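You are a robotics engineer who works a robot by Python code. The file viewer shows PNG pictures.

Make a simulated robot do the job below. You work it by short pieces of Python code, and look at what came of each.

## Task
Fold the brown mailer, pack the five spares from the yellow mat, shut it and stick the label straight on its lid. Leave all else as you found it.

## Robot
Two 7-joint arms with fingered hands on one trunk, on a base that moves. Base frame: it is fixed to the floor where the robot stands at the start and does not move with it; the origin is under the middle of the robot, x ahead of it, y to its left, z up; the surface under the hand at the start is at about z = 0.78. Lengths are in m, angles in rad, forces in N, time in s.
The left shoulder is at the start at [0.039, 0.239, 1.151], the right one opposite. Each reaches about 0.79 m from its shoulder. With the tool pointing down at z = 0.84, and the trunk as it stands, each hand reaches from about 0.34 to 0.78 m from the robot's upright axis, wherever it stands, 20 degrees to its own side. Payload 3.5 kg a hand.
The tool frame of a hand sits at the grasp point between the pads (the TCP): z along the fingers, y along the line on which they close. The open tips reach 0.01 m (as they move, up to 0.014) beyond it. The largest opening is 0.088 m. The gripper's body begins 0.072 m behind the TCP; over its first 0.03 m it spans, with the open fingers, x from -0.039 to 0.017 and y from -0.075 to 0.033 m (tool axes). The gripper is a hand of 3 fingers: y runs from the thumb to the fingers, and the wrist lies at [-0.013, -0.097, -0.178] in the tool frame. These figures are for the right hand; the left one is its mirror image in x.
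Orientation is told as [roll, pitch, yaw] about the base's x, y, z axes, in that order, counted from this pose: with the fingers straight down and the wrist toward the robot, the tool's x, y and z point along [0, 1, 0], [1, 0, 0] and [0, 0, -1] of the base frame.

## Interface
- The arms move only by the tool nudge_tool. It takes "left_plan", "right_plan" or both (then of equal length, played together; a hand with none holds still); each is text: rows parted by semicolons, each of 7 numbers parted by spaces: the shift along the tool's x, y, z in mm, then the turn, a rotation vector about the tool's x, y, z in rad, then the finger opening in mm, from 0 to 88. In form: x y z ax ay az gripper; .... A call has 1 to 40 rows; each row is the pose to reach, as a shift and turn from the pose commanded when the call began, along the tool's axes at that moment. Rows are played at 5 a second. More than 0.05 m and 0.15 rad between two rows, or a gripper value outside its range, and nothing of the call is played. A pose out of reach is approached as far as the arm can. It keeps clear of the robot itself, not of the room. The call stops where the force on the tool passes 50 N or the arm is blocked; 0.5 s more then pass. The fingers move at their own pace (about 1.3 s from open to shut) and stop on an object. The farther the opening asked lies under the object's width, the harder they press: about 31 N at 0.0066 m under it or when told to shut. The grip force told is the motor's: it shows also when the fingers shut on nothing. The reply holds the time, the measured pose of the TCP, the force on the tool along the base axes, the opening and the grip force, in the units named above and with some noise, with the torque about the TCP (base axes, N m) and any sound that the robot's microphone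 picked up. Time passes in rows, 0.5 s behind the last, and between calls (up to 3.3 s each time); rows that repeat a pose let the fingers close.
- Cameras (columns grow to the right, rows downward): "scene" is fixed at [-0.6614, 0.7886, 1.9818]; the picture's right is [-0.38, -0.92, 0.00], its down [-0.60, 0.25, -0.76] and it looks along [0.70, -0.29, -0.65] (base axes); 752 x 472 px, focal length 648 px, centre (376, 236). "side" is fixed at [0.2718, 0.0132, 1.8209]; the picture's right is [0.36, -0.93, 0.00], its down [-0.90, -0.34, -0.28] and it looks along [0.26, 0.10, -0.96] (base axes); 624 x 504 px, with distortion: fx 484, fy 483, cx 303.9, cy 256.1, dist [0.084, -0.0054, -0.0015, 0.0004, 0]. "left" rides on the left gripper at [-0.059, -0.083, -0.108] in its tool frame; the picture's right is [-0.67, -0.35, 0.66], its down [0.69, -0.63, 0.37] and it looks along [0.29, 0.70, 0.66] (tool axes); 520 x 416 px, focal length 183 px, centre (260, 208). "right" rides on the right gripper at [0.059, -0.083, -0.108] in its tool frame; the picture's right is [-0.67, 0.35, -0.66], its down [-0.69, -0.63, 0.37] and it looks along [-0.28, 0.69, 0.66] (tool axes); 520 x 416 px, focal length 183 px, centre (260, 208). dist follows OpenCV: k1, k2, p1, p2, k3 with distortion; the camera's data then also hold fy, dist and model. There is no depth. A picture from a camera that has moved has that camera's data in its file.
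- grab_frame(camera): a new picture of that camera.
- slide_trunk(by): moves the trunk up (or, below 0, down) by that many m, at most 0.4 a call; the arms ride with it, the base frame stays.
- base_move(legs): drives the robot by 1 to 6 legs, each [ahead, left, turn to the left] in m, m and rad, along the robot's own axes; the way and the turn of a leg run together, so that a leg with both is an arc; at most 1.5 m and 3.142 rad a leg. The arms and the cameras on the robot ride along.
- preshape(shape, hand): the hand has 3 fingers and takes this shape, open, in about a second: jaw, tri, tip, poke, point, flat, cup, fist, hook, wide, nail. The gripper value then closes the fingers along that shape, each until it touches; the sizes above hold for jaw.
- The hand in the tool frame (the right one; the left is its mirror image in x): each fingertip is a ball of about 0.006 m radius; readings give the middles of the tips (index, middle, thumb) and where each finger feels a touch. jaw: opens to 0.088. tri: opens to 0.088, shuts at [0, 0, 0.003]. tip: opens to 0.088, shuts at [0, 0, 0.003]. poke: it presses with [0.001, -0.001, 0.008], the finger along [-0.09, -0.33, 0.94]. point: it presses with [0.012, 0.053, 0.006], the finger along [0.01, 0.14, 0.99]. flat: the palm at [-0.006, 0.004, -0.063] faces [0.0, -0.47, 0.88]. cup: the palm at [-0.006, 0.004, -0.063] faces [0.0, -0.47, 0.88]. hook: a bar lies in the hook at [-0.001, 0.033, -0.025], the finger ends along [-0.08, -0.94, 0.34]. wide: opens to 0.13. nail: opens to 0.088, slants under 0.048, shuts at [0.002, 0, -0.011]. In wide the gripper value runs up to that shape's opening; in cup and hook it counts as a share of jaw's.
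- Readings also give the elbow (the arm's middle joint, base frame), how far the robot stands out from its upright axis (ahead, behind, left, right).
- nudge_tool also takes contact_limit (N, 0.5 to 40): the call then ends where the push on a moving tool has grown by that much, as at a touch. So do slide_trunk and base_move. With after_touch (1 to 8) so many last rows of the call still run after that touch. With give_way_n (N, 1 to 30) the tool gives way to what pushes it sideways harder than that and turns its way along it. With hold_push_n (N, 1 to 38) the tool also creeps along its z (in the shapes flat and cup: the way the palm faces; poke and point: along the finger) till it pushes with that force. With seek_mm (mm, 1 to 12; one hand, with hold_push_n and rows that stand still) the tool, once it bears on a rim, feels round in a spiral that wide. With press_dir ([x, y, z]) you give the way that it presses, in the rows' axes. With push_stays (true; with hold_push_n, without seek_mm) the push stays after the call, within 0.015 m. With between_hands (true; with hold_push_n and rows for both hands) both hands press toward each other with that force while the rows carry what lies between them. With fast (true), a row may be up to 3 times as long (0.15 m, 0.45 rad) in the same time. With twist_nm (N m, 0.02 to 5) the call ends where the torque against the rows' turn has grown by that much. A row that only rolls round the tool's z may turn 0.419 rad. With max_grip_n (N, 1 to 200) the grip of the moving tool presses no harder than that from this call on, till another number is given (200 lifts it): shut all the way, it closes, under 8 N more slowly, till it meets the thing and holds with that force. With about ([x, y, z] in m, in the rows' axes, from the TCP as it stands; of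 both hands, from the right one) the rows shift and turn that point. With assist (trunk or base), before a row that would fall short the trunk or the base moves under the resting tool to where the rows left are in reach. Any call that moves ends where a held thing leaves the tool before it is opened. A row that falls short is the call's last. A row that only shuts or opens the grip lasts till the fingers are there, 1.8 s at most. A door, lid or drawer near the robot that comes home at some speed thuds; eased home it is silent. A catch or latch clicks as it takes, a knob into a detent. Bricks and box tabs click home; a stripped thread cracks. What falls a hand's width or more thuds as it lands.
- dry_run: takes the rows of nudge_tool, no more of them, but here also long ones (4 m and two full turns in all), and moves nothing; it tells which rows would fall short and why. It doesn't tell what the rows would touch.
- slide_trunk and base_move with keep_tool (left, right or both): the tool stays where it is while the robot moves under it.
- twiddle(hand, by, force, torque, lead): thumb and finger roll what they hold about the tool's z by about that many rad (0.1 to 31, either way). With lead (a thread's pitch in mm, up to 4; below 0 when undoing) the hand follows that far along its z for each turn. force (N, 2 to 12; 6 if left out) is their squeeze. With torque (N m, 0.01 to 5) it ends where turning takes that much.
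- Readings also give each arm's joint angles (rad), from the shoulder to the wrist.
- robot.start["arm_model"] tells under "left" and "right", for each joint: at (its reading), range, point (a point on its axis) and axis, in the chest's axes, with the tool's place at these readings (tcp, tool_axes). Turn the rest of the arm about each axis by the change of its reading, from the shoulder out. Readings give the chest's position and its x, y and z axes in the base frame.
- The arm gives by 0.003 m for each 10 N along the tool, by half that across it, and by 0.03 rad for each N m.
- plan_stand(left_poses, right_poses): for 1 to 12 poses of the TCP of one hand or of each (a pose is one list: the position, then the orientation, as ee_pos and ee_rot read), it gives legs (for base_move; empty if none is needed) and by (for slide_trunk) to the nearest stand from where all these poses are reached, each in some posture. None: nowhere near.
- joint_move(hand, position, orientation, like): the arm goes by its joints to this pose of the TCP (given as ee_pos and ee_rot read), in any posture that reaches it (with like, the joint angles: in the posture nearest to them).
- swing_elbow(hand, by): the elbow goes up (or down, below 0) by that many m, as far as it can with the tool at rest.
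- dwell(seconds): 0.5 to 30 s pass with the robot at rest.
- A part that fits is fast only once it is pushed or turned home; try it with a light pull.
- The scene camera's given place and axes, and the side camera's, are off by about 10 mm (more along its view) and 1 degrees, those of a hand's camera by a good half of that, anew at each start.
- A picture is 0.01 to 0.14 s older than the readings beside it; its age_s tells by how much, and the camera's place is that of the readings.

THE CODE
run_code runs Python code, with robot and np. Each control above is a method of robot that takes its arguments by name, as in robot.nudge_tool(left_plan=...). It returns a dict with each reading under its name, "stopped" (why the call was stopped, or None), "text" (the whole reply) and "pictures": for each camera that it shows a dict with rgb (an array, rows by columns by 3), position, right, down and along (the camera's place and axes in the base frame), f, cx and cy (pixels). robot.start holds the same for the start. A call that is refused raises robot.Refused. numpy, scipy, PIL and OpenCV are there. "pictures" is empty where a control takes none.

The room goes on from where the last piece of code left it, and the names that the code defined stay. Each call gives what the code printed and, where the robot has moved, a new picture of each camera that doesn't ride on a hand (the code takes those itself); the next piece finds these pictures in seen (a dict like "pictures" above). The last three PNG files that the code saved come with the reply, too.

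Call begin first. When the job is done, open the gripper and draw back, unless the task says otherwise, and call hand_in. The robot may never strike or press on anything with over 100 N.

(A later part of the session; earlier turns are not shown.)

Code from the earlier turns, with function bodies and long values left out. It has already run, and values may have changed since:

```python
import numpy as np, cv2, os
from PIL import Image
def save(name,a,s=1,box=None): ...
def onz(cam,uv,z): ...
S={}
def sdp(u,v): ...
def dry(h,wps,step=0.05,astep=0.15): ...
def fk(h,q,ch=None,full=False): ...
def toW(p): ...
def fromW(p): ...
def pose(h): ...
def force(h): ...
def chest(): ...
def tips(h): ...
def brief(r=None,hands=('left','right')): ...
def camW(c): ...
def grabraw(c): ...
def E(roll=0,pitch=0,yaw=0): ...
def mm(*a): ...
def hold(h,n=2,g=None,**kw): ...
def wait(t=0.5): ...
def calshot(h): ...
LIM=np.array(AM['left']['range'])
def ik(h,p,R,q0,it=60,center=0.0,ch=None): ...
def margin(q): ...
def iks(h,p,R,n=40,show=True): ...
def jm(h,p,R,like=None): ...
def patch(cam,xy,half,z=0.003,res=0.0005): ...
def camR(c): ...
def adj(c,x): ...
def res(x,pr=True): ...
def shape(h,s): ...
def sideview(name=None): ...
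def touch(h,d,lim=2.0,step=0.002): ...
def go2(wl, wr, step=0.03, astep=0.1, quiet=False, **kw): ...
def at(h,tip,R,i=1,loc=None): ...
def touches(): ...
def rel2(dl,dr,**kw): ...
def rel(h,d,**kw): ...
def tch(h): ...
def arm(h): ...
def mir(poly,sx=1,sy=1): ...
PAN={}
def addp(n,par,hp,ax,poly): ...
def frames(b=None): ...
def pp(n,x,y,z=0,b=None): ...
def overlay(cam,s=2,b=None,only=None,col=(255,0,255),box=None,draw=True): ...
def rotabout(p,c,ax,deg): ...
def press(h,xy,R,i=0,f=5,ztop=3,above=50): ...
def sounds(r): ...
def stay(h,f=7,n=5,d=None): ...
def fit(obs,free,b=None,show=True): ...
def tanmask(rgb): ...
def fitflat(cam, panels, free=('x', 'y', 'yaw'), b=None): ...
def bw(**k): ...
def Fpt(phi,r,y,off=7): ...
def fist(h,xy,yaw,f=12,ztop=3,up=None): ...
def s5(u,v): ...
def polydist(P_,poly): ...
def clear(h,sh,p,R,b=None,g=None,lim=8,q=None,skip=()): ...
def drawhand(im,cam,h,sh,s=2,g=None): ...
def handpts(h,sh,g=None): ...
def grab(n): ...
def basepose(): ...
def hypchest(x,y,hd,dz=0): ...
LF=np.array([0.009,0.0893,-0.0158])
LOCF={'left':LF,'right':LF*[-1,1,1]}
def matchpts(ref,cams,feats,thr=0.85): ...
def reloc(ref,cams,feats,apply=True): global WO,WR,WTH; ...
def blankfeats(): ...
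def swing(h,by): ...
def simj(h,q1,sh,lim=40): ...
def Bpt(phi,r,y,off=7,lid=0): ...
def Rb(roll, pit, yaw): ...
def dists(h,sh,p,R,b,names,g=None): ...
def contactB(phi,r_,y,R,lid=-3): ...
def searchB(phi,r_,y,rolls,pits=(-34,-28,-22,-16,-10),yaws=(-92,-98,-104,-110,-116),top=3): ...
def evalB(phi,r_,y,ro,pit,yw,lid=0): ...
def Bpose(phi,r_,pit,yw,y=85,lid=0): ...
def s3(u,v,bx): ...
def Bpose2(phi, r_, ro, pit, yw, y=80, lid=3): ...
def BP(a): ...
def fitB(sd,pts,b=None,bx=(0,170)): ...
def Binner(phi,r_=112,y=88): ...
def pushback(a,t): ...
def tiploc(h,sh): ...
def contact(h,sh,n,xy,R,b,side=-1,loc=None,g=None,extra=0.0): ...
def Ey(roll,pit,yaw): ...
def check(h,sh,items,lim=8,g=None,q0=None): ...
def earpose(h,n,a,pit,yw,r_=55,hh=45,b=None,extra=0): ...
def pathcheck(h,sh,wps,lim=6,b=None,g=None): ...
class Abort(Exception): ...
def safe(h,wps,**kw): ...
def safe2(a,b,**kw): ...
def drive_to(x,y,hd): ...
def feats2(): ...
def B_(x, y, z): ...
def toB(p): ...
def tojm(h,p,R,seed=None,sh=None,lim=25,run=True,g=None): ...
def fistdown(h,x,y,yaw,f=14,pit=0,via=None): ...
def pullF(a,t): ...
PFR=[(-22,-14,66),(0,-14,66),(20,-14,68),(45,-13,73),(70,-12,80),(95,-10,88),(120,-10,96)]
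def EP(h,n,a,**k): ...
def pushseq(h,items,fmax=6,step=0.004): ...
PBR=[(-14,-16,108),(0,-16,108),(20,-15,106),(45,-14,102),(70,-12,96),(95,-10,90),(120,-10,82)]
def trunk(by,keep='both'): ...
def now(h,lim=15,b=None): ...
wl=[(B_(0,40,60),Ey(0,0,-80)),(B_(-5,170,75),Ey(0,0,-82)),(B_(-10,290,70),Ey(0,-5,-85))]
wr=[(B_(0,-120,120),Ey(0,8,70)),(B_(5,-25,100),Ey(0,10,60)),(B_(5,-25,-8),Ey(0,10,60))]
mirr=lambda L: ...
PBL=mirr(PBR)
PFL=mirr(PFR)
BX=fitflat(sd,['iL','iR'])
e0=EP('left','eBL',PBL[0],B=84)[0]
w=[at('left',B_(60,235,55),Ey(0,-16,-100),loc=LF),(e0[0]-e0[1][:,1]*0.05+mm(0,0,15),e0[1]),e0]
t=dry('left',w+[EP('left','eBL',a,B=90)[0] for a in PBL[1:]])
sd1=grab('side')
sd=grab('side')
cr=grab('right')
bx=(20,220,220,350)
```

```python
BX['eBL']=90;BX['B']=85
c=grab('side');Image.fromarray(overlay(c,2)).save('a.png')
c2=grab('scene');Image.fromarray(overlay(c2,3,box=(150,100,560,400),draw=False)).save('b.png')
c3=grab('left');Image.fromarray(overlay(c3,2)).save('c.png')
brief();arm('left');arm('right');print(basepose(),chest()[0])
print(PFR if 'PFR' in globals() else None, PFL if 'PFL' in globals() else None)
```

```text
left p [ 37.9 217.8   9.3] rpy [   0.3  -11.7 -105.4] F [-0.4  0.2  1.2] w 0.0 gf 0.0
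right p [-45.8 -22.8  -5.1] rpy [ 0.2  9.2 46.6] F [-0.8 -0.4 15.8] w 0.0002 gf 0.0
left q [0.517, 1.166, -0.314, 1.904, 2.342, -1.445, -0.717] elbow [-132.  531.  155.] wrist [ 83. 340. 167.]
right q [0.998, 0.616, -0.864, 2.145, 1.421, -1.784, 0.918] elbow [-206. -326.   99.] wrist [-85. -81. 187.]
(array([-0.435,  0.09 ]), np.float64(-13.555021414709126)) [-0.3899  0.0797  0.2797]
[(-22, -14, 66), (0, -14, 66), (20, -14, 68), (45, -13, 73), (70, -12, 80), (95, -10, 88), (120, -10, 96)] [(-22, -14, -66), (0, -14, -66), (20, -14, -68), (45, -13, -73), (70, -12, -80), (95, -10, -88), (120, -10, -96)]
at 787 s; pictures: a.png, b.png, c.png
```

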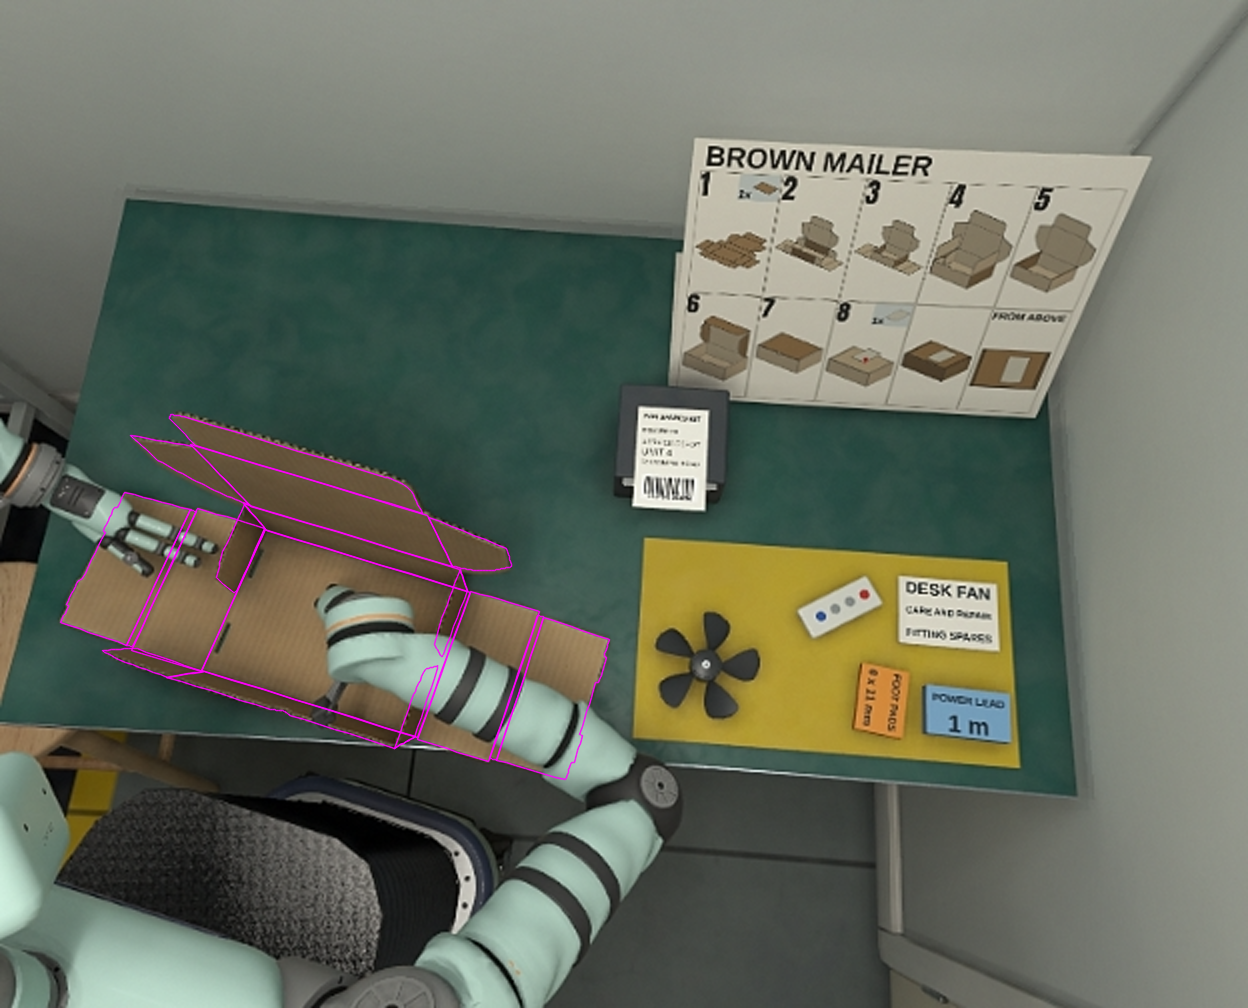

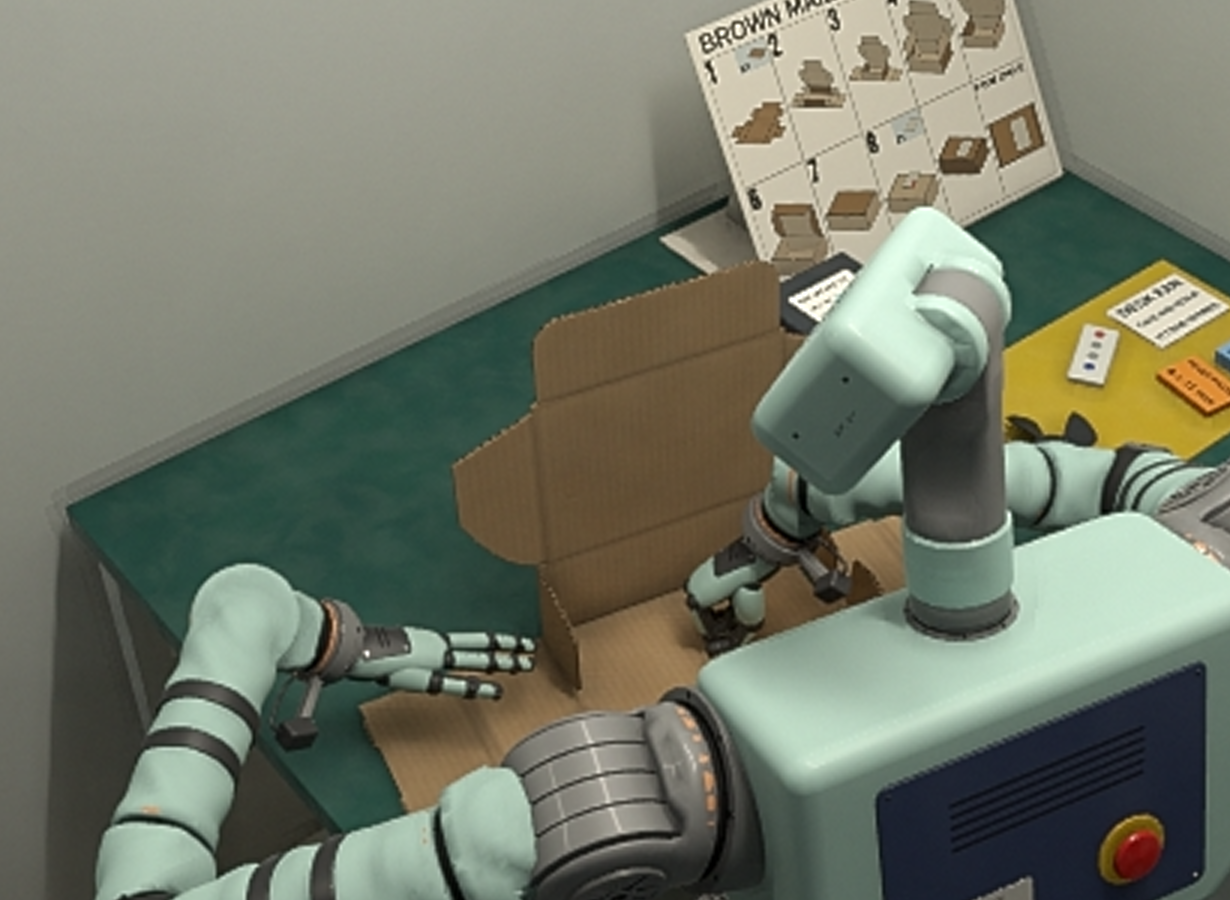

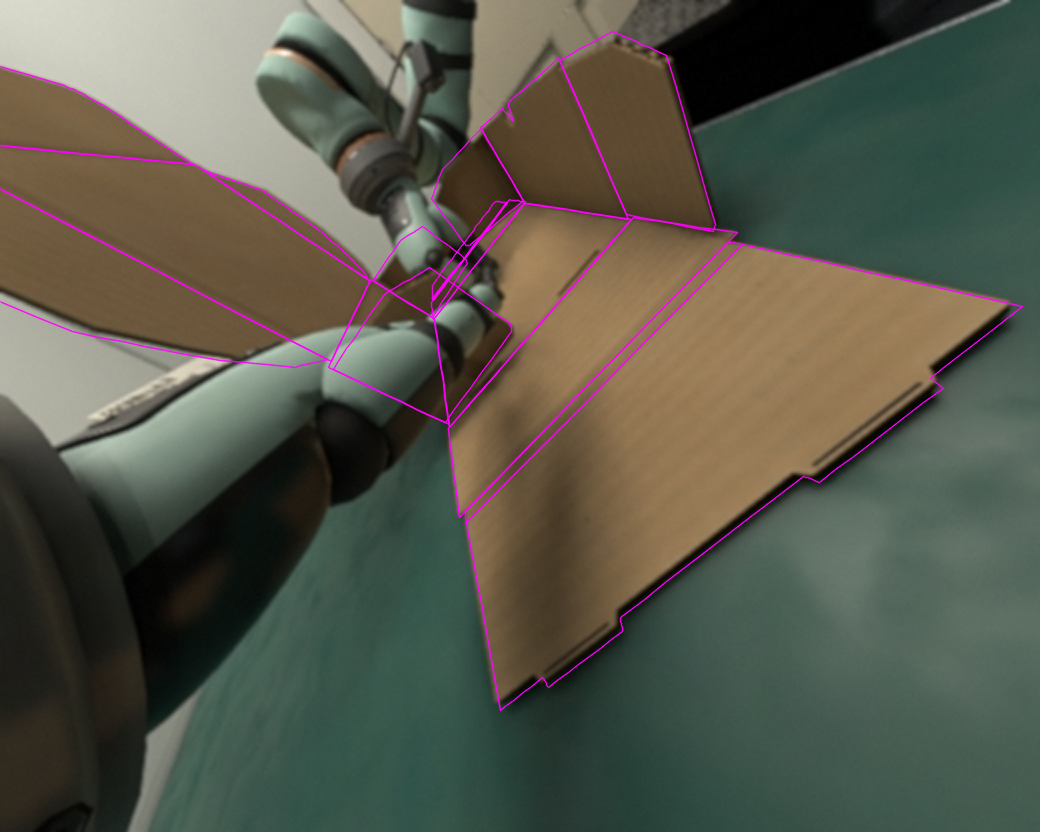

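```python
print(np.round(LIM,2))
Fs=(78,78,85,89,90,87,87)
items=[]
for a,F in zip(PFL,Fs):
    w,b=EP('left','eFL',a,F=F);items.append((a,w,b))
bp,hd=basepose()
for dx,dz in [(0,0),(0,80),(0,130),(-60,0),(-60,80),(-100,40)]:
    ch=hypchest(bp[0]*1000+dx*np.cos(np.radians(hd)),bp[1]*1000+dx*np.sin(np.radians(hd)),hd,dz)
    print('--',dx,dz);q=np.array(S['left_joint angles'])
    for a,(p,R),b in items:
        q,e,pts=ik('left',p,R,q,center=0.2,ch=ch,it=100);print(a,np.round(q,2),round(e,3),'elbow',np.round(pts[3]*1000))
    q,e,pts=ik('right',*pose('right'),np.array(S['right_joint angles']),center=0.2,ch=ch,it=100);print('R',np.round(q,2),round(e,3))
```

```text
[[-1.15  2.97]
 [-0.4   2.57]
 [-2.57  2.57]
 [ 0.03  2.51]
 [-2.86  2.86]
 [-2.86  2.86]
 [-3.    3.  ]]
-- 0 0
(-22, -14, -66) [-0.6   0.88  0.33  2.51  1.89 -1.15 -0.61] 0.034 elbow [-402.  563.  153.]
(0, -14, -66) [-0.5   0.93  0.34  2.51  1.93 -1.17 -0.56] 0.004 elbow [-374.  569.  147.]
(20, -14, -68) [-0.39  1.03  0.29  2.46  1.97 -1.14 -0.55] 0.0 elbow [-334.  578.  151.]
(45, -13, -73) [-0.2   1.14  0.16  2.37  2.02 -1.14 -0.55] 0.0 elbow [-279.  581.  156.]
(70, -12, -80) [ 0.03  1.16  0.01  2.29  2.08 -1.23 -0.54] 0.0 elbow [-230.  571.  149.]
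(95, -10, -88) [ 0.25  1.18 -0.16  2.24  2.14 -1.32 -0.53] 0.0 elbow [-183.  556.  150.]
(120, -10, -96) [ 0.42  1.15 -0.3   2.18  2.2  -1.4  -0.56] 0.0 elbow [-150.  537.  144.]
R [ 1.24  0.77 -1.14  2.14  1.39 -1.47  0.97] 0.0
-- 0 80
(-22, -14, -66) [-0.54  1.02 -0.01  2.37  1.74 -0.79 -0.89] 0.0 elbow [-369.  578.  244.]
(0, -14, -66) [-0.47  1.04  0.01  2.33  1.79 -0.84 -0.86] 0.0 elbow [-351.  578.  237.]
(20, -14, -68) [-0.35  1.03 -0.    2.28  1.84 -0.93 -0.81] 0.0 elbow [-327.  574.  221.]
(45, -13, -73) [-0.17  1.04 -0.07  2.21  1.89 -1.05 -0.76] 0.0 elbow [-287.  566.  204.]
(70, -12, -80) [ 0.02  1.02 -0.16  2.14  1.95 -1.19 -0.73] 0.0 elbow [-246.  552.  188.]
(95, -10, -88) [ 0.2   1.04 -0.28  2.09  1.99 -1.29 -0.7 ] 0.0 elbow [-203.  539.  187.]
(120, -10, -96) [ 0.35  1.01 -0.39  2.04  2.05 -1.37 -0.73] 0.0 elbow [-171.  521.  183.]
R [ 0.97  0.65 -1.08  2.01  1.17 -1.44  0.78] 0.0
-- 0 130
(-22, -14, -66) [-0.46  0.98 -0.16  2.22  1.74 -0.73 -1.04] 0.0 elbow [-363.  568.  270.]
(0, -14, -66) [-0.39  1.01 -0.15  2.19  1.79 -0.76 -1.01] 0.0 elbow [-343.  571.  267.]
(20, -14, -68) [-0.29  0.98 -0.14  2.14  1.82 -0.87 -0.96] 0.0 elbow [-326.  563.  250.]
(45, -13, -73) [-0.14  0.94 -0.16  2.08  1.85 -1.04 -0.89] 0.0 elbow [-294.  550.  227.]
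(70, -12, -80) [ 0.02  0.91 -0.21  2.01  1.89 -1.2  -0.85] 0.0 elbow [-257.  533.  210.]
(95, -10, -88) [ 0.18  0.92 -0.31  1.97  1.92 -1.3  -0.82] 0.0 elbow [-217.  521.  208.]
(120, -10, -96) [ 0.31  0.9  -0.41  1.92  1.97 -1.38 -0.84] 0.0 elbow [-187.  505.  204.]
R [ 0.83  0.58 -1.04  1.89  1.05 -1.37  0.63] 0.0
-- -60 0
(-22, -14, -66) [-0.37  1.16  0.17  2.45  1.86 -0.92 -0.54] 0.0 elbow [-366.  604.  177.]
(0, -14, -66) [-0.27  1.14  0.18  2.39  1.92 -1.01 -0.51] 0.0 elbow [-351.  599.  162.]
(20, -14, -68) [-0.13  1.12  0.13  2.31  1.98 -1.11 -0.49] 0.0 elbow [-324.  590.  147.]
(45, -13, -73) [ 0.07  1.1   0.03  2.2   2.04 -1.24 -0.48] 0.0 elbow [-283.  575.  133.]
(70, -12, -80) [ 0.27  1.08 -0.09  2.1   2.11 -1.37 -0.49] 0.0 elbow [-241.  555.  123.]
(95, -10, -88) [ 0.46  1.07 -0.23  2.03  2.18 -1.47 -0.5 ] 0.0 elbow [-201.  537.  129.]
(120, -10, -96) [ 0.6   1.04 -0.35  1.96  2.24 -1.54 -0.55] 0.0 elbow [-173.  516.  129.]
R [ 1.25  0.73 -1.06  1.92  1.46 -1.43  0.75] 0.0
-- -60 80
(-22, -14, -66) [-0.29  1.07 -0.09  2.27  1.76 -0.83 -0.76] 0.0 elbow [-369.  589.  221.]
(0, -14, -66) [-0.22  1.05 -0.07  2.22  1.81 -0.9  -0.74] 0.0 elbow [-355.  585.  211.]
(20, -14, -68) [-0.11  1.   -0.06  2.15  1.87 -1.04 -0.71] 0.0 elbow [-336.  572.  191.]
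(45, -13, -73) [ 0.06  0.95 -0.1   2.05  1.92 -1.21 -0.68] 0.0 elbow [-301.  554.  172.]
(70, -12, -80) [ 0.22  0.92 -0.17  1.95  1.99 -1.35 -0.68] 0.0 elbow [-262.  533.  161.]
(95, -10, -88) [ 0.38  0.92 -0.29  1.89  2.04 -1.45 -0.68] 0.0 elbow [-223.  518.  166.]
(120, -10, -96) [ 0.51  0.9  -0.38  1.82  2.1  -1.53 -0.72] 0.0 elbow [-195.  498.  166.]
R [ 1.03  0.61 -1.01  1.79  1.26 -1.38  0.59] 0.0
-- -100 40
(-22, -14, -66) [-0.15  1.12 -0.04  2.27  1.82 -0.91 -0.59] 0.0 elbow [-369.  599.  185.]
(0, -14, -66) [-0.08  1.08 -0.02  2.21  1.88 -1.02 -0.57] 0.0 elbow [-358.  590.  169.]
(20, -14, -68) [ 0.04  1.02 -0.02  2.13  1.93 -1.16 -0.55] 0.0 elbow [-337.  575.  149.]
(45, -13, -73) [ 0.21  0.97 -0.08  2.01  1.99 -1.32 -0.55] 0.0 elbow [-300.  554.  135.]
(70, -12, -80) [ 0.38  0.93 -0.16  1.89  2.06 -1.45 -0.57] 0.0 elbow [-262.  531.  130.]
(95, -10, -88) [ 0.54  0.93 -0.28  1.81  2.13 -1.55 -0.59] 0.0 elbow [-225.  512.  138.]
(120, -10, -96) [ 0.65  0.89 -0.37  1.73  2.19 -1.63 -0.64] 0.0 elbow [-200.  491.  141.]
R [ 1.16  0.62 -0.98  1.7   1.41 -1.4   0.54] 0.0
at 787 s; pictures: none, as the robot has not moved
```

```python
rel('right',mm(0,0,14),step=0.005)
trunk(0.10)
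fistdown('right',5,-25,60,f=14,pit=10)
L='left';Rr='right'
def tipB(h,i=1): return toB(tips(h)[i])
print(tipB(L))
w0=items[0][1];t0=toB(w0[0]+w0[1]@LOCF[L]);print(t0)
route=[at(L,B_(35,225,48),Ey(0,-12,-85),loc=LOCF[L]),at(L,B_(-40,235,48),Ey(0,-14,-70),loc=LOCF[L]),at(L,B_(-135,225,44),Ey(0,-14,-66),loc=LOCF[L]),w0]
print(pathcheck(L,'flat',route,lim=10));print(dry(L,route)[:300])
```

```text
right p [-46.9 -21.4   3.5] rpy [-0.2 10.  46.7] F [-0.4  0.4 -0.2] w 0.0002 gf 0.0
None [-427.   87.  384.] [-0.244, 0.211] chest pitch 7.1
left p [ 39.7 219.4   8.8] rpy [  -0.1  -12.  -105.5] F [-0.2 -0.2  0. ] w 0.0 gf 0.0
right p [-47.4 -23.4   2.2] rpy [-0.2 10.1 46.7] F [ 0.3  0.6 -0.2] w 0.0002 gf 0.0
right holds [-3.5 -5.1 15.2] [  4.2 -23.3  -6.2]
[ 38.  144.   43.3]
[-119.8  161.7   34.2]
0
every row is in reach
left fingertips at the last pose, as now bent (base frame): [[0.19, 0.497, 0.816], [0.211, 0.498, 0.814], [0.151, 0.52, 0.826]]
at 797 s; pictures: scene, side
```

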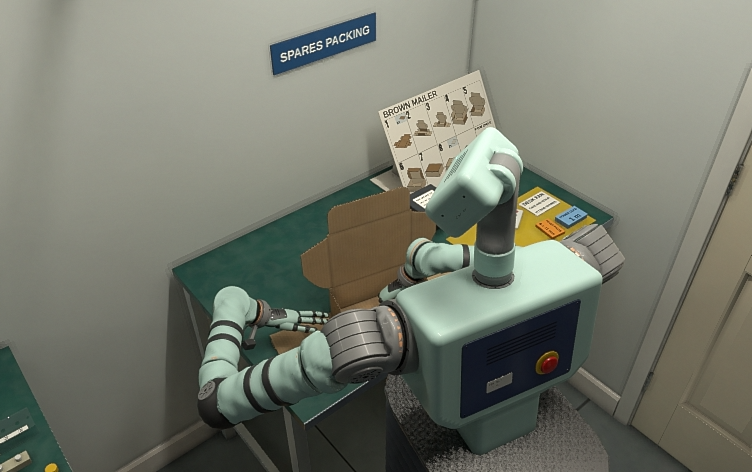

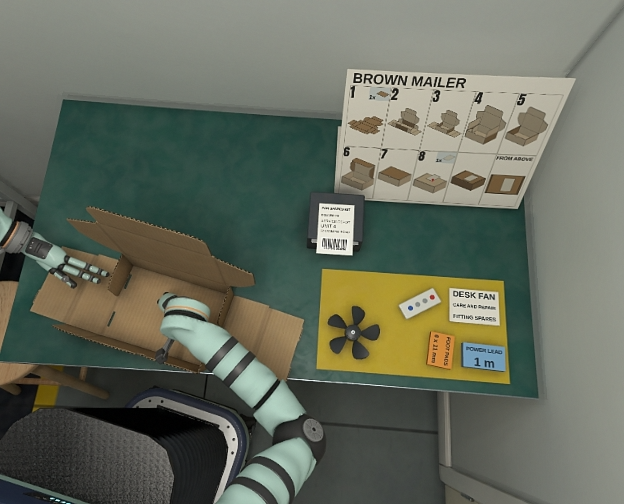

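```python
safe(L,route,step=0.02,astep=0.06);arm(L)
c=grab('side');Image.fromarray(overlay(c,4,box=(0,190,320,410))).save('a.png')
c3=grab('left');Image.fromarray(overlay(c3,2)).save('c.png')
```

```text
left p [-148.1  269.6   -2. ] rpy [  0.1 -13.8 -79.4] F [-0.6  0.4  0. ] w 0.0 gf 0.1
left q [-0.44, 0.998, -0.164, 2.231, 1.726, -0.836, -0.857] elbow [-376.  576.  238.] wrist [-163.  404.  151.]
at 801 s; pictures: scene, side, a.png, c.png
```

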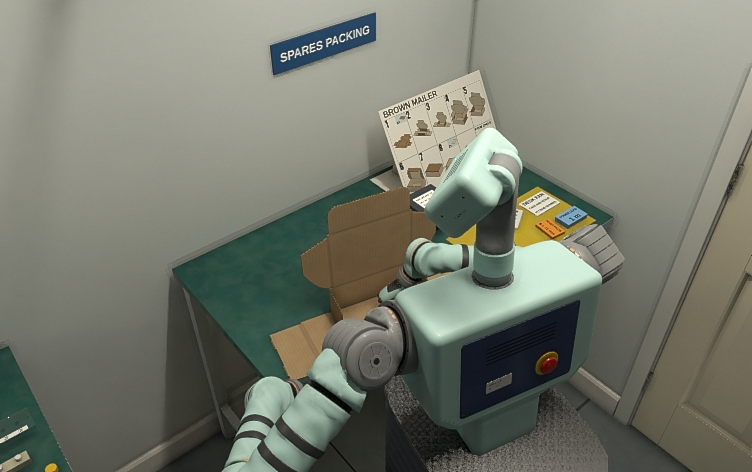

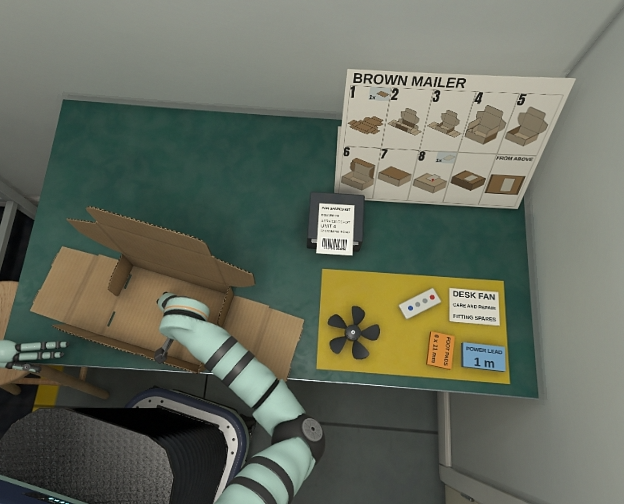

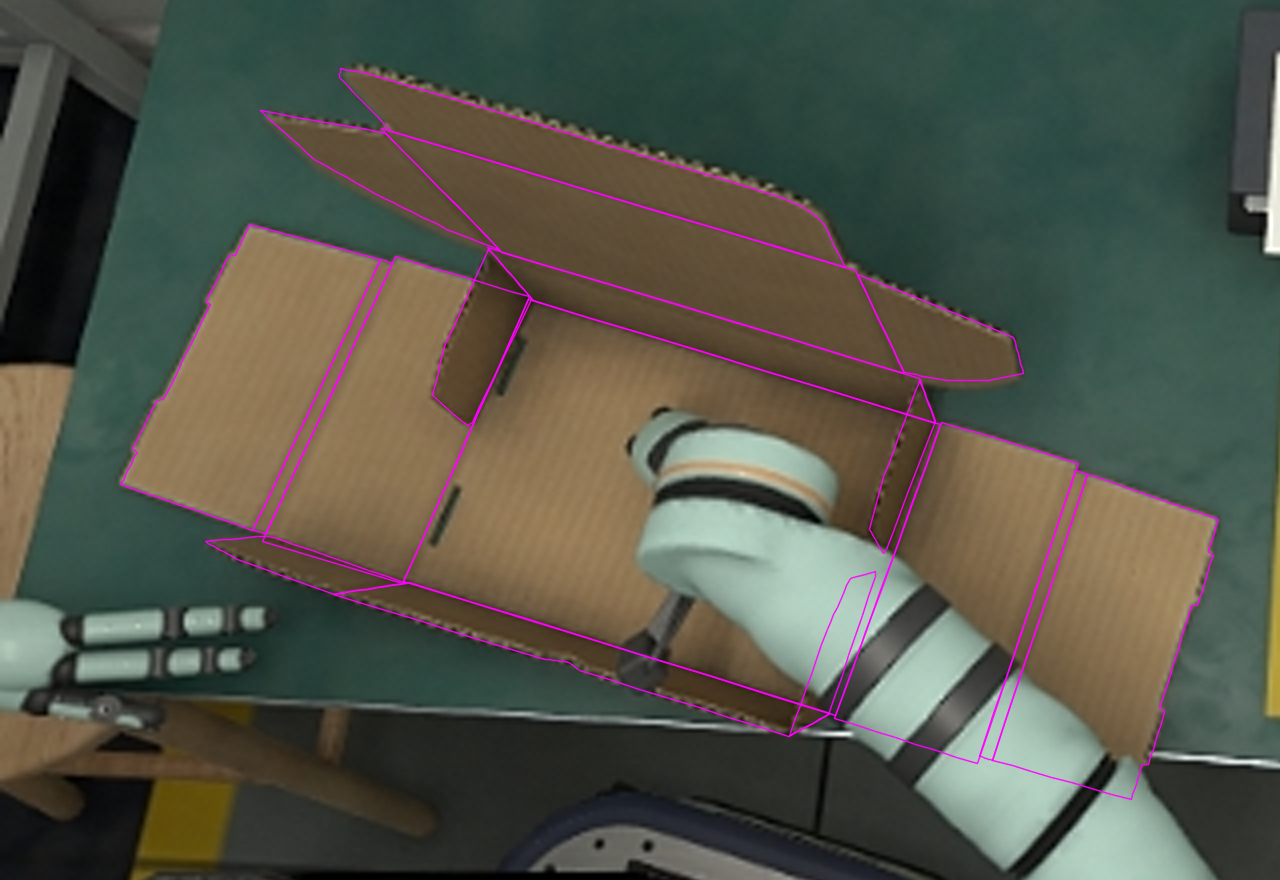

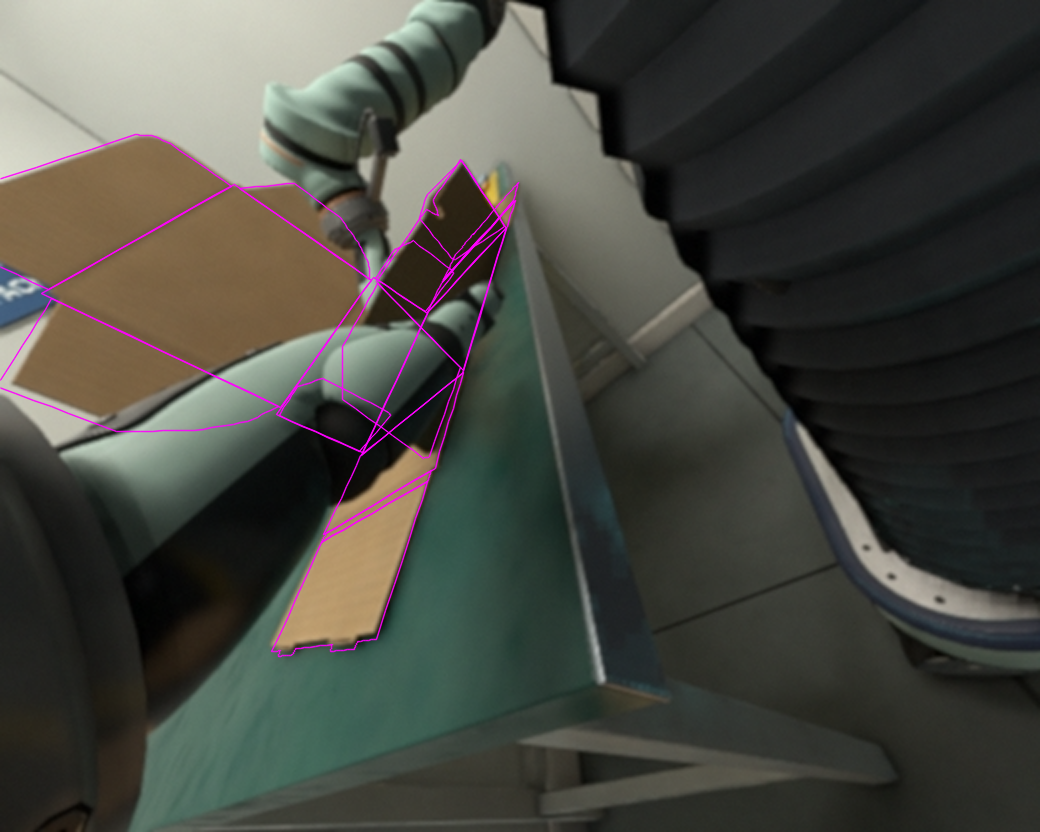

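```python
pushseq(L,[(a[0],w) for a,w,b in items[1:]],fmax=6)
wait(2.5)
c=grab('side');Image.fromarray(overlay(c,4,b=items[-1][2],box=(0,190,320,410))).save('a.png')
back=[EP(L,'eFL',a,F=F)[0] for a,F in [((95,-10,-88),84),((65,-12,-86),78)]]
safe(L,back,step=0.006,astep=0.03)
BX['eFL']=90
wait(0.5)
c=grab('side');Image.fromarray(overlay(c,4,box=(0,190,320,410))).save('b.png')
c3=grab('left');Image.fromarray(overlay(c3,2)).save('c.png')
```

```text
0 [-0.8 -0.3 -0.7] [-1.6 -2.3 14.2] None
20 [-1.1  0.5 -1. ] [-2.1 -1.4 14.4] [None, [0.0117, 0.0949, -0.0139], None]
45 [-0.3  1.7  1. ] [-2.6 -2.4 15.2] [None, [0.0134, 0.0977, -0.0175], None]
70 [ 0.2  1.2 -0.5] [-2.1 -2.2 14.1] [None, [0.0128, 0.0937, -0.014], None]
95 [-0.3  0.7 -0.4] [-2.4 -2.  13.4] [None, [0.0056, 0.0948, -0.0143], None]
120 [1.5 0.5 1.1] [-1.7 -2.4 12.6] [None, [0.0065, 0.0972, -0.0176], None]
left p [-52.4 240.8  15.3] rpy [ -0.2 -12.  -99.6] F [0.1 0.3 0.2] w 0.0 gf 0.0
at 819 s; pictures: scene, side, a.png, b.png, c.png
```

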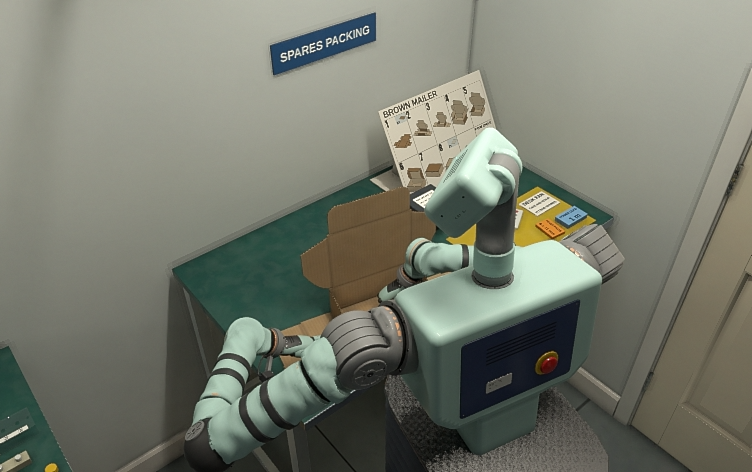

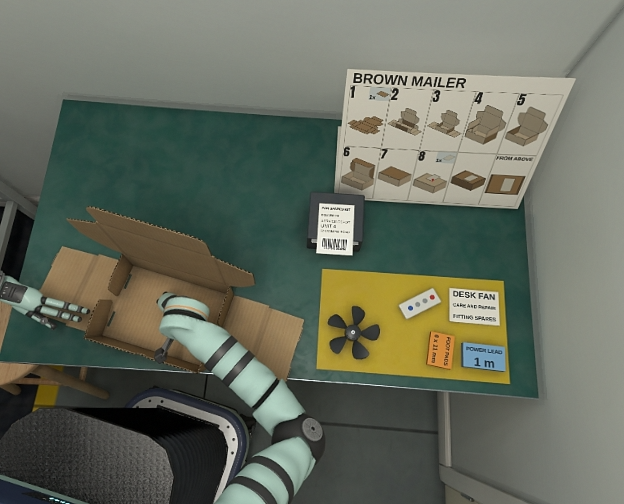

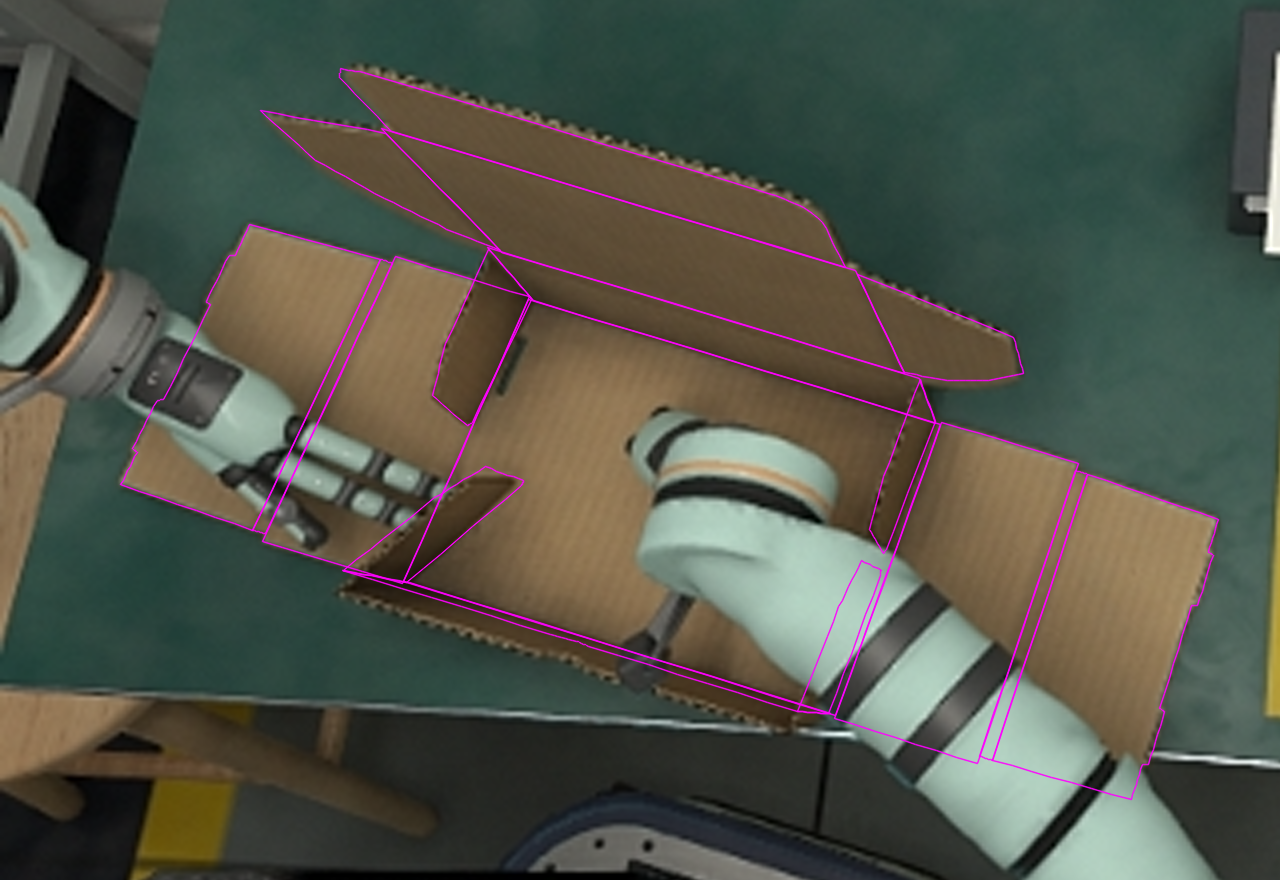

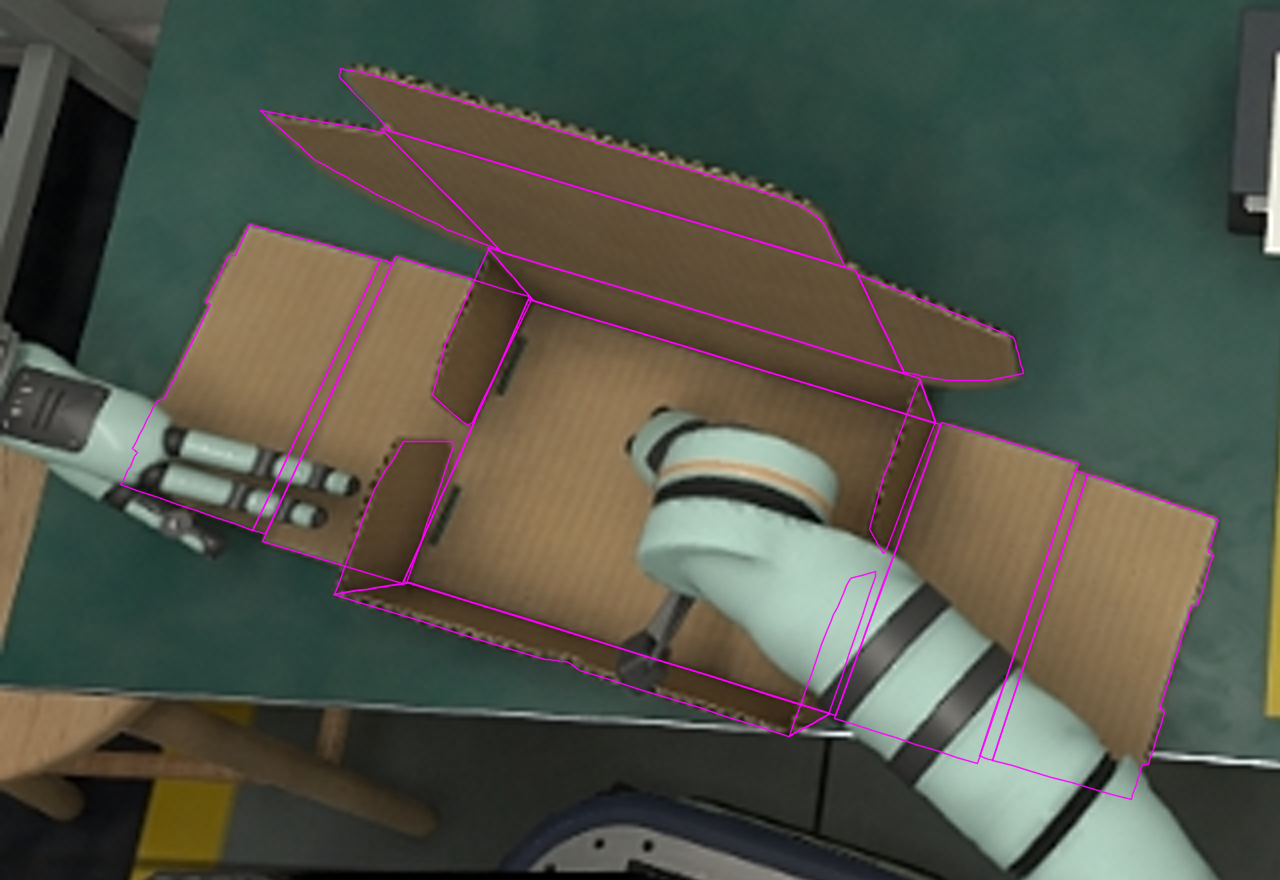

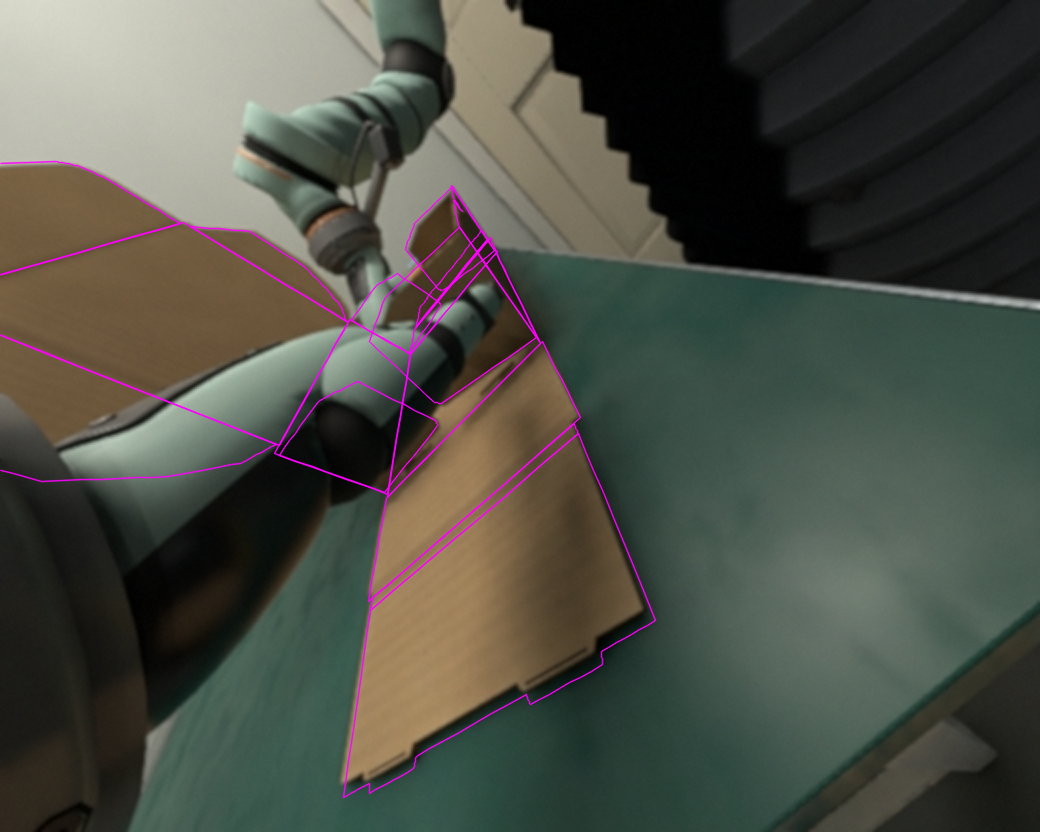

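```python
for sh,g in [('flat',None),('jaw',88),('jaw',50),('jaw',10),('fist',None)]:
    pts,rad,lab=handpts('left',sh,g)
    print(sh,g)
    for l in dict.fromkeys(lab):
        P_=pts[lab==l]*1000;print('  ',l,np.round(P_[0]),np.round(P_[-1]),np.round(rad[lab==l][[0,-1]]*1000,1))
print(S['left_fingertips'])
```

```text
flat None
   index0 [ -9.  28. -68.] [ -9.  58. -44.] [8.  7.5]
   index1 [ -9.  58. -44.] [ -9.  72. -31.] [7.5 6.5]
   index2 [ -9.  72. -31.] [ -9.  80. -20.] [6.5 5.5]
   middle0 [  9.  28. -68.] [  9.  65. -46.] [8.  7.5]
   middle1 [  9.  65. -46.] [  9.  80. -29.] [7.5 6.5]
   middle2 [  9.  80. -29.] [  9.  89. -16.] [6.5 5.5]
   thumb0 [-16. -20. -82.] [-26.  10. -68.] [15.  9.]
   thumb1 [-26.  10. -68.] [-31.  32. -52.] [9.  7.5]
   thumb2 [-31.  32. -52.] [-34.  47. -39.] [7.5 6. ]
   palm [  14.  -45. -108.] [ -6.  22. -72.] [14. 11.]
   ring [  13.  -70. -142.] [  13.  -64. -134.] [32. 28.]
   wrist [  13.  -97. -178.] [  13.  -97. -179.] [52. 52.]
   cam [ -62.  -89. -114.] [ -65.  -97. -121.] [15. 16.]
   bracket [ -20.  -75. -145.] [ -62.  -92. -118.] [7. 7.]
jaw 88
   index0 [ -9.  28. -68.] [ -7.  45. -32.] [8.  7.5]
   index1 [ -7.  45. -32.] [ -6.  48. -14.] [7.5 6.5]
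   index2 [ -6.  48. -14.] [-5. 49.  2.] [6.5 5.5]
   middle0 [  9.  28. -70.] [  9.  53. -35.] [8.  7.5]
   middle1 [  9.  53. -35.] [  9.  52. -13.] [7.5 6.5]
   middle2 [  9.  52. -13.] [ 9. 50.  3.] [6.5 5.5]
   thumb0 [ -5. -20. -78.] [ -2. -34. -46.] [15.  9.]
   thumb1 [ -2. -34. -46.] [ -0. -45. -18.] [9.  7.5]
   thumb2 [ -0. -45. -18.] [ -0. -50.   1.] [7.5 6. ]
   palm [  14.  -45. -108.] [ -6.  22. -72.] [14. 11.]
   ring [  13.  -70. -142.] [  13.  -64. -134.] [32. 28.]
   wrist [  13.  -97. -178.] [  13.  -97. -179.] [52. 52.]
   cam [ -62.  -89. -114.] [ -65.  -97. -121.] [15. 16.]
   bracket [ -20.  -75. -145.] [ -62.  -92. -118.] [7. 7.]
jaw 50
   index0 [ -9.  28. -68.] [ -7.  34. -30.] [8.  7.5]
   index1 [ -7.  34. -30.] [ -6.  33. -13.] [7.5 6.5]
   index2 [ -6.  33. -13.] [-5. 30.  2.] [6.5 5.5]
   middle0 [  9.  28. -70.] [  9.  40. -31.] [8.  7.5]
   middle1 [  9.  40. -31.] [  9.  36. -11.] [7.5 6.5]
   middle2 [  9.  36. -11.] [ 9. 31.  3.] [6.5 5.5]
   thumb0 [ -5. -20. -78.] [ -2. -30. -45.] [15.  9.]
   thumb1 [ -2. -30. -45.] [ -0. -33. -17.] [9.  7.5]
   thumb2 [ -0. -33. -17.] [ -0. -31.   2.] [7.5 6. ]
   palm [  14.  -45. -108.] [ -6.  22. -72.] [14. 11.]
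   ring [  13.  -70. -142.] [  13.  -64. -134.] [32. 28.]
   wrist [  13.  -97. -178.] [  13.  -97. -179.] [52. 52.]
   cam [ -62.  -89. -114.] [ -65.  -97. -121.] [15. 16.]
   bracket [ -20.  -75. -145.] [ -62.  -92. -118.] [7. 7.]
jaw 10
   index0 [ -9.  28. -68.] [ -7.  22. -28.] [8.  7.5]
   index1 [ -7.  22. -28.] [ -6.  17. -11.] [7.5 6.5]
   index2 [ -6.  17. -11.] [-5. 11.  3.] [6.5 5.5]
   middle0 [  9.  28. -70.] [  9.  27. -26.] [8.  7.5]
   middle1 [  9.  27. -26.] [ 9. 20. -9.] [7.5 6.5]
   middle2 [ 9. 20. -9.] [ 9. 11.  3.] [6.5 5.5]
   thumb0 [ -5. -20. -78.] [ -2. -25. -44.] [15.  9.]
   thumb1 [ -2. -25. -44.] [ -0. -20. -15.] [9.  7.5]
   thumb2 [ -0. -20. -15.] [ -0. -12.   3.] [7.5 6. ]
   palm [  14.  -45. -108.] [ -6.  22. -72.] [14. 11.]
   ring [  13.  -70. -142.] [  13.  -64. -134.] [32. 28.]
   wrist [  13.  -97. -178.] [  13.  -97. -179.] [52. 52.]
   cam [ -62.  -89. -114.] [ -65.  -97. -121.] [15. 16.]
   bracket [ -20.  -75. -145.] [ -62.  -92. -118.] [7. 7.]
fist None
   index0 [ -9.  28. -68.] [ -7.  25. -26.] [8.  7.5]
   index1 [ -7.  25. -26.] [ -6.   3. -29.] [7.5 6.5]
   index2 [ -6.   3. -29.] [ -5.  -5. -48.] [6.5 5.5]
   middle0 [  9.  28. -68.] [  8.  25. -23.] [8.  7.5]
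   middle1 [  8.  25. -23.] [  7.   0. -27.] [7.5 6.5]
   middle2 [  7.   0. -27.] [  7.  -4. -44.] [6.5 5.5]
   thumb0 [-10. -22. -80.] [-12. -30. -48.] [15.  9.]
   thumb1 [-12. -30. -48.] [-15.  -6. -21.] [9.  7.5]
   thumb2 [-15.  -6. -21.] [-16.  15. -15.] [7.5 6. ]
   palm [  14.  -45. -108.] [ -6.  22. -72.] [14. 11.]
   ring [  13.  -70. -142.] [  13.  -64. -134.] [32. 28.]
   wrist [  13.  -97. -178.] [  13.  -97. -179.] [52. 52.]
   cam [ -62.  -89. -114.] [ -65.  -97. -121.] [15. 16.]
   bracket [ -20.  -75. -145.] [ -62.  -92. -118.] [7. 7.]
[[-0.0094, 0.0811, -0.0203], [0.0089, 0.0884, -0.0166], [-0.034, 0.0472, -0.0396]]
at 819 s; pictures: none, as the robot has not moved
```

```python
c2=grab('scene')
for uv in [(8,346),(58,470)]: print('other bench',np.round(onz(c2,uv,0)*1000))
def tiltb(th,b=None):
    b=dict(b or BX);R0,t0=frames(b)['base'];piv=t0+R0@mm(83,0,-1.5)
    b['ry']=th;R1,_=frames(b)['base'];t1=piv-R1@mm(83,0,-1.5);b['x'],b['y'],b['z']=t1*1000;return b
def slideto(h,sh,p,R,d,b,panels,g=None,gap=0.0,rng=0.12):
    pts,rad,lab=handpts(h,sh,g);Fr=frames(b);d=np.array(d,float)/np.linalg.norm(d)
    for s in np.arange(0,rng,0.0005):
        W=p+s*d+pts@R.T
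        m=min((polydist((W-Fr[n][1])@Fr[n][0],PAN[n]['poly'])-rad).min() for n in panels)
        if m<=gap: return p+s*d,R
    return None
ex=B_(1,0,0)-B_(0,0,0);ex/=np.linalg.norm(ex);ey=np.cross([0,0,1],ex)
for yw,pit in [(60,10),(45,-10),(45,-25),(30,-20)]:
    R=Ey(0,pit,yw);its=[]
    for th in (0,6,12):
        b=tiltb(th);w=slideto(Rr,'fist',B_(10,-10,150),R,ex,b,['lid','B','tuck','wR'],rng=0.2);its.append((str(toB(w[0])),w,b))
    print(yw,pit);check(Rr,'fist',its,lim=15)
Rl=Ey(0,-24,-90)
its=[('out',at(L,B_(-45,305,30),Rl,loc=LOCF[L]),BX),('low',at(L,B_(-45,300,9),Rl,loc=LOCF[L]),BX),('in',at(L,B_(-45,268,9),Rl,loc=LOCF[L]),tiltb(12))]
check(L,'flat',its,lim=12)
```

```text
other bench [464. 754.   0.]
other bench [ 66. 775.   0.]
60 10
[ 57.5 -10.  150. ] [ 1.24  0.63 -1.02  1.79  1.61 -1.52  0.72] 0.0 palm~lid:0 middle0~lid:1 middle1~lid:5 palm~tuck:9
[ 80.5 -10.  150. ] [ 1.3   0.63 -1.07  1.69  1.64 -1.44  0.63] 0.0 middle0~lid:0 middle1~lid:0 palm~lid:0 palm~tuck:10 index0~lid:13 index1~lid:13 middle2~lid:15
[ 99. -10. 150.] [ 1.32  0.61 -1.07  1.61  1.66 -1.42  0.57] 0.0 middle0~lid:0 middle1~lid:0 palm~lid:5 index0~lid:13 index1~lid:13 palm~tuck:13
45 -10
[ 64.5 -10.  150. ] [ 0.92  0.62 -0.82  2.03  1.08 -1.41  0.93] 0.0 middle0~lid:0 middle1~lid:0 palm~lid:5 index0~lid:11 index1~lid:11 palm~tuck:11 middle0~tuck:13
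[ 83. -10. 150.] [ 0.98  0.65 -0.87  1.96  1.1  -1.32  0.91] 0.0 middle0~lid:0 middle1~lid:0 palm~lid:10 index0~lid:11 index1~lid:11
[102.5 -10.  150. ] [ 1.03  0.66 -0.9   1.88  1.12 -1.25  0.86] 0.0 middle0~lid:0 middle1~lid:0 index0~lid:11 index1~lid:11 palm~lid:15
45 -25
[ 70. -10. 150.] [ 0.66  0.56 -0.68  2.09  0.8  -1.15  0.71] 0.0 middle0~lid:0 middle1~lid:0 index0~lid:12 index1~lid:12 palm~lid:14
[ 89.5 -10.  150. ] [ 0.72  0.58 -0.7   2.02  0.82 -1.09  0.68] 0.0 middle0~lid:0 middle1~lid:0 index0~lid:11 index1~lid:11
[109. -10. 150.] [ 0.77  0.59 -0.71  1.94  0.84 -1.03  0.66] 0.0 middle0~lid:0 middle1~lid:0 index0~lid:12 index1~lid:12
30 -20
[ 67.5 -10.  150. ] [ 0.72  0.49 -0.76  2.13  0.67 -1.52  1.14] 0.0 middle0~lid:0 middle1~lid:0 index0~lid:8 index1~lid:8 palm~lid:14
[ 86.5 -10.  150. ] [ 0.78  0.51 -0.77  2.06  0.69 -1.46  1.14] 0.0 middle0~lid:0 middle1~lid:0 index0~lid:8 index1~lid:8
[106. -10. 150.] [ 0.83  0.53 -0.79  1.99  0.7  -1.39  1.12] 0.0 middle0~lid:0 middle1~lid:0 index0~lid:8 index1~lid:8
out [ 0.16  0.81  0.05  1.2   2.56 -2.1  -1.15] 0.0 
low [ 0.18  0.76  0.06  1.13  2.5  -2.11 -1.19] 0.0 index2~table:4 middle2~table:4 thumb2~table:7 index1~table:9 middle2~iL:10 thumb0~table:10 cam~table:11 middle1~table:11 thumb1~table:11
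in [ 0.14  0.72  0.04  1.26  2.44 -2.02 -1.16] 0.0 middle1~iL:0 middle2~iL:3 index2~table:4 middle2~table:4 thumb2~table:7 middle0~iL:8 index1~table:9 index1~iL:10 index2~iL:10 thumb0~table:10 cam~table:11 middle1~table:11 thumb1~table:11
at 819 s; pictures: none, as the robot has not moved
```

```python
Rl=Ey(0,-24,-88)
rl=[at(L,B_(-45,230,50),Ey(0,-14,-88),loc=LOCF[L]),at(L,B_(-45,302,36),Ey(0,-20,-88),loc=LOCF[L]),at(L,B_(-45,302,11),Rl,loc=LOCF[L])]
print(pathcheck(L,'flat',rl,lim=4),dry(L,rl)[:60])
safe(L,rl,step=0.015,astep=0.06);arm(L)
R1=Ey(0,-20,45)
rr=[(B_(4,-23,100),Ey(0,10,60)),(B_(30,-10,150),R1),(B_(55,-10,150),R1)]
print(pathcheck(Rr,'fist',rr[:1],lim=-5),dry(Rr,rr)[:60])
safe(Rr,rr[:1],step=0.015,astep=0.06,quiet=True)
if not pathcheck(Rr,'fist',rr[1:],lim=6): safe(Rr,rr[1:],step=0.015,astep=0.06);arm(Rr)
c3=grab('left');Image.fromarray(overlay(c3,2)).save('c.png')
```

```text
0 every row is in reach
left fingertips at the last pose, as n
left p [-13.2 382.6 -40.3] rpy [   0.3  -24.  -101.2] F [-0.8  0.   0.1] w 0.0 gf 0.0
left q [0.159, 0.984, -0.274, 1.197, 2.677, -1.747, -1.426] elbow [-232.  539.  209.] wrist [ 28. 537.  86.]
0 every row is in reach
right fingertips at the last pose, as 
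right p [  7.1 -20.3 150.8] rpy [  0.2 -19.7  31.4] F [-0.  -1.1  0.9] w 0.0002 gf 0.0
right q [0.705, 0.569, -0.696, 2.135, 0.89, -1.314, 0.801] elbow [-283. -318.  178.] wrist [-117. -111.  289.]
at 827 s; pictures: scene, side, c.png
```

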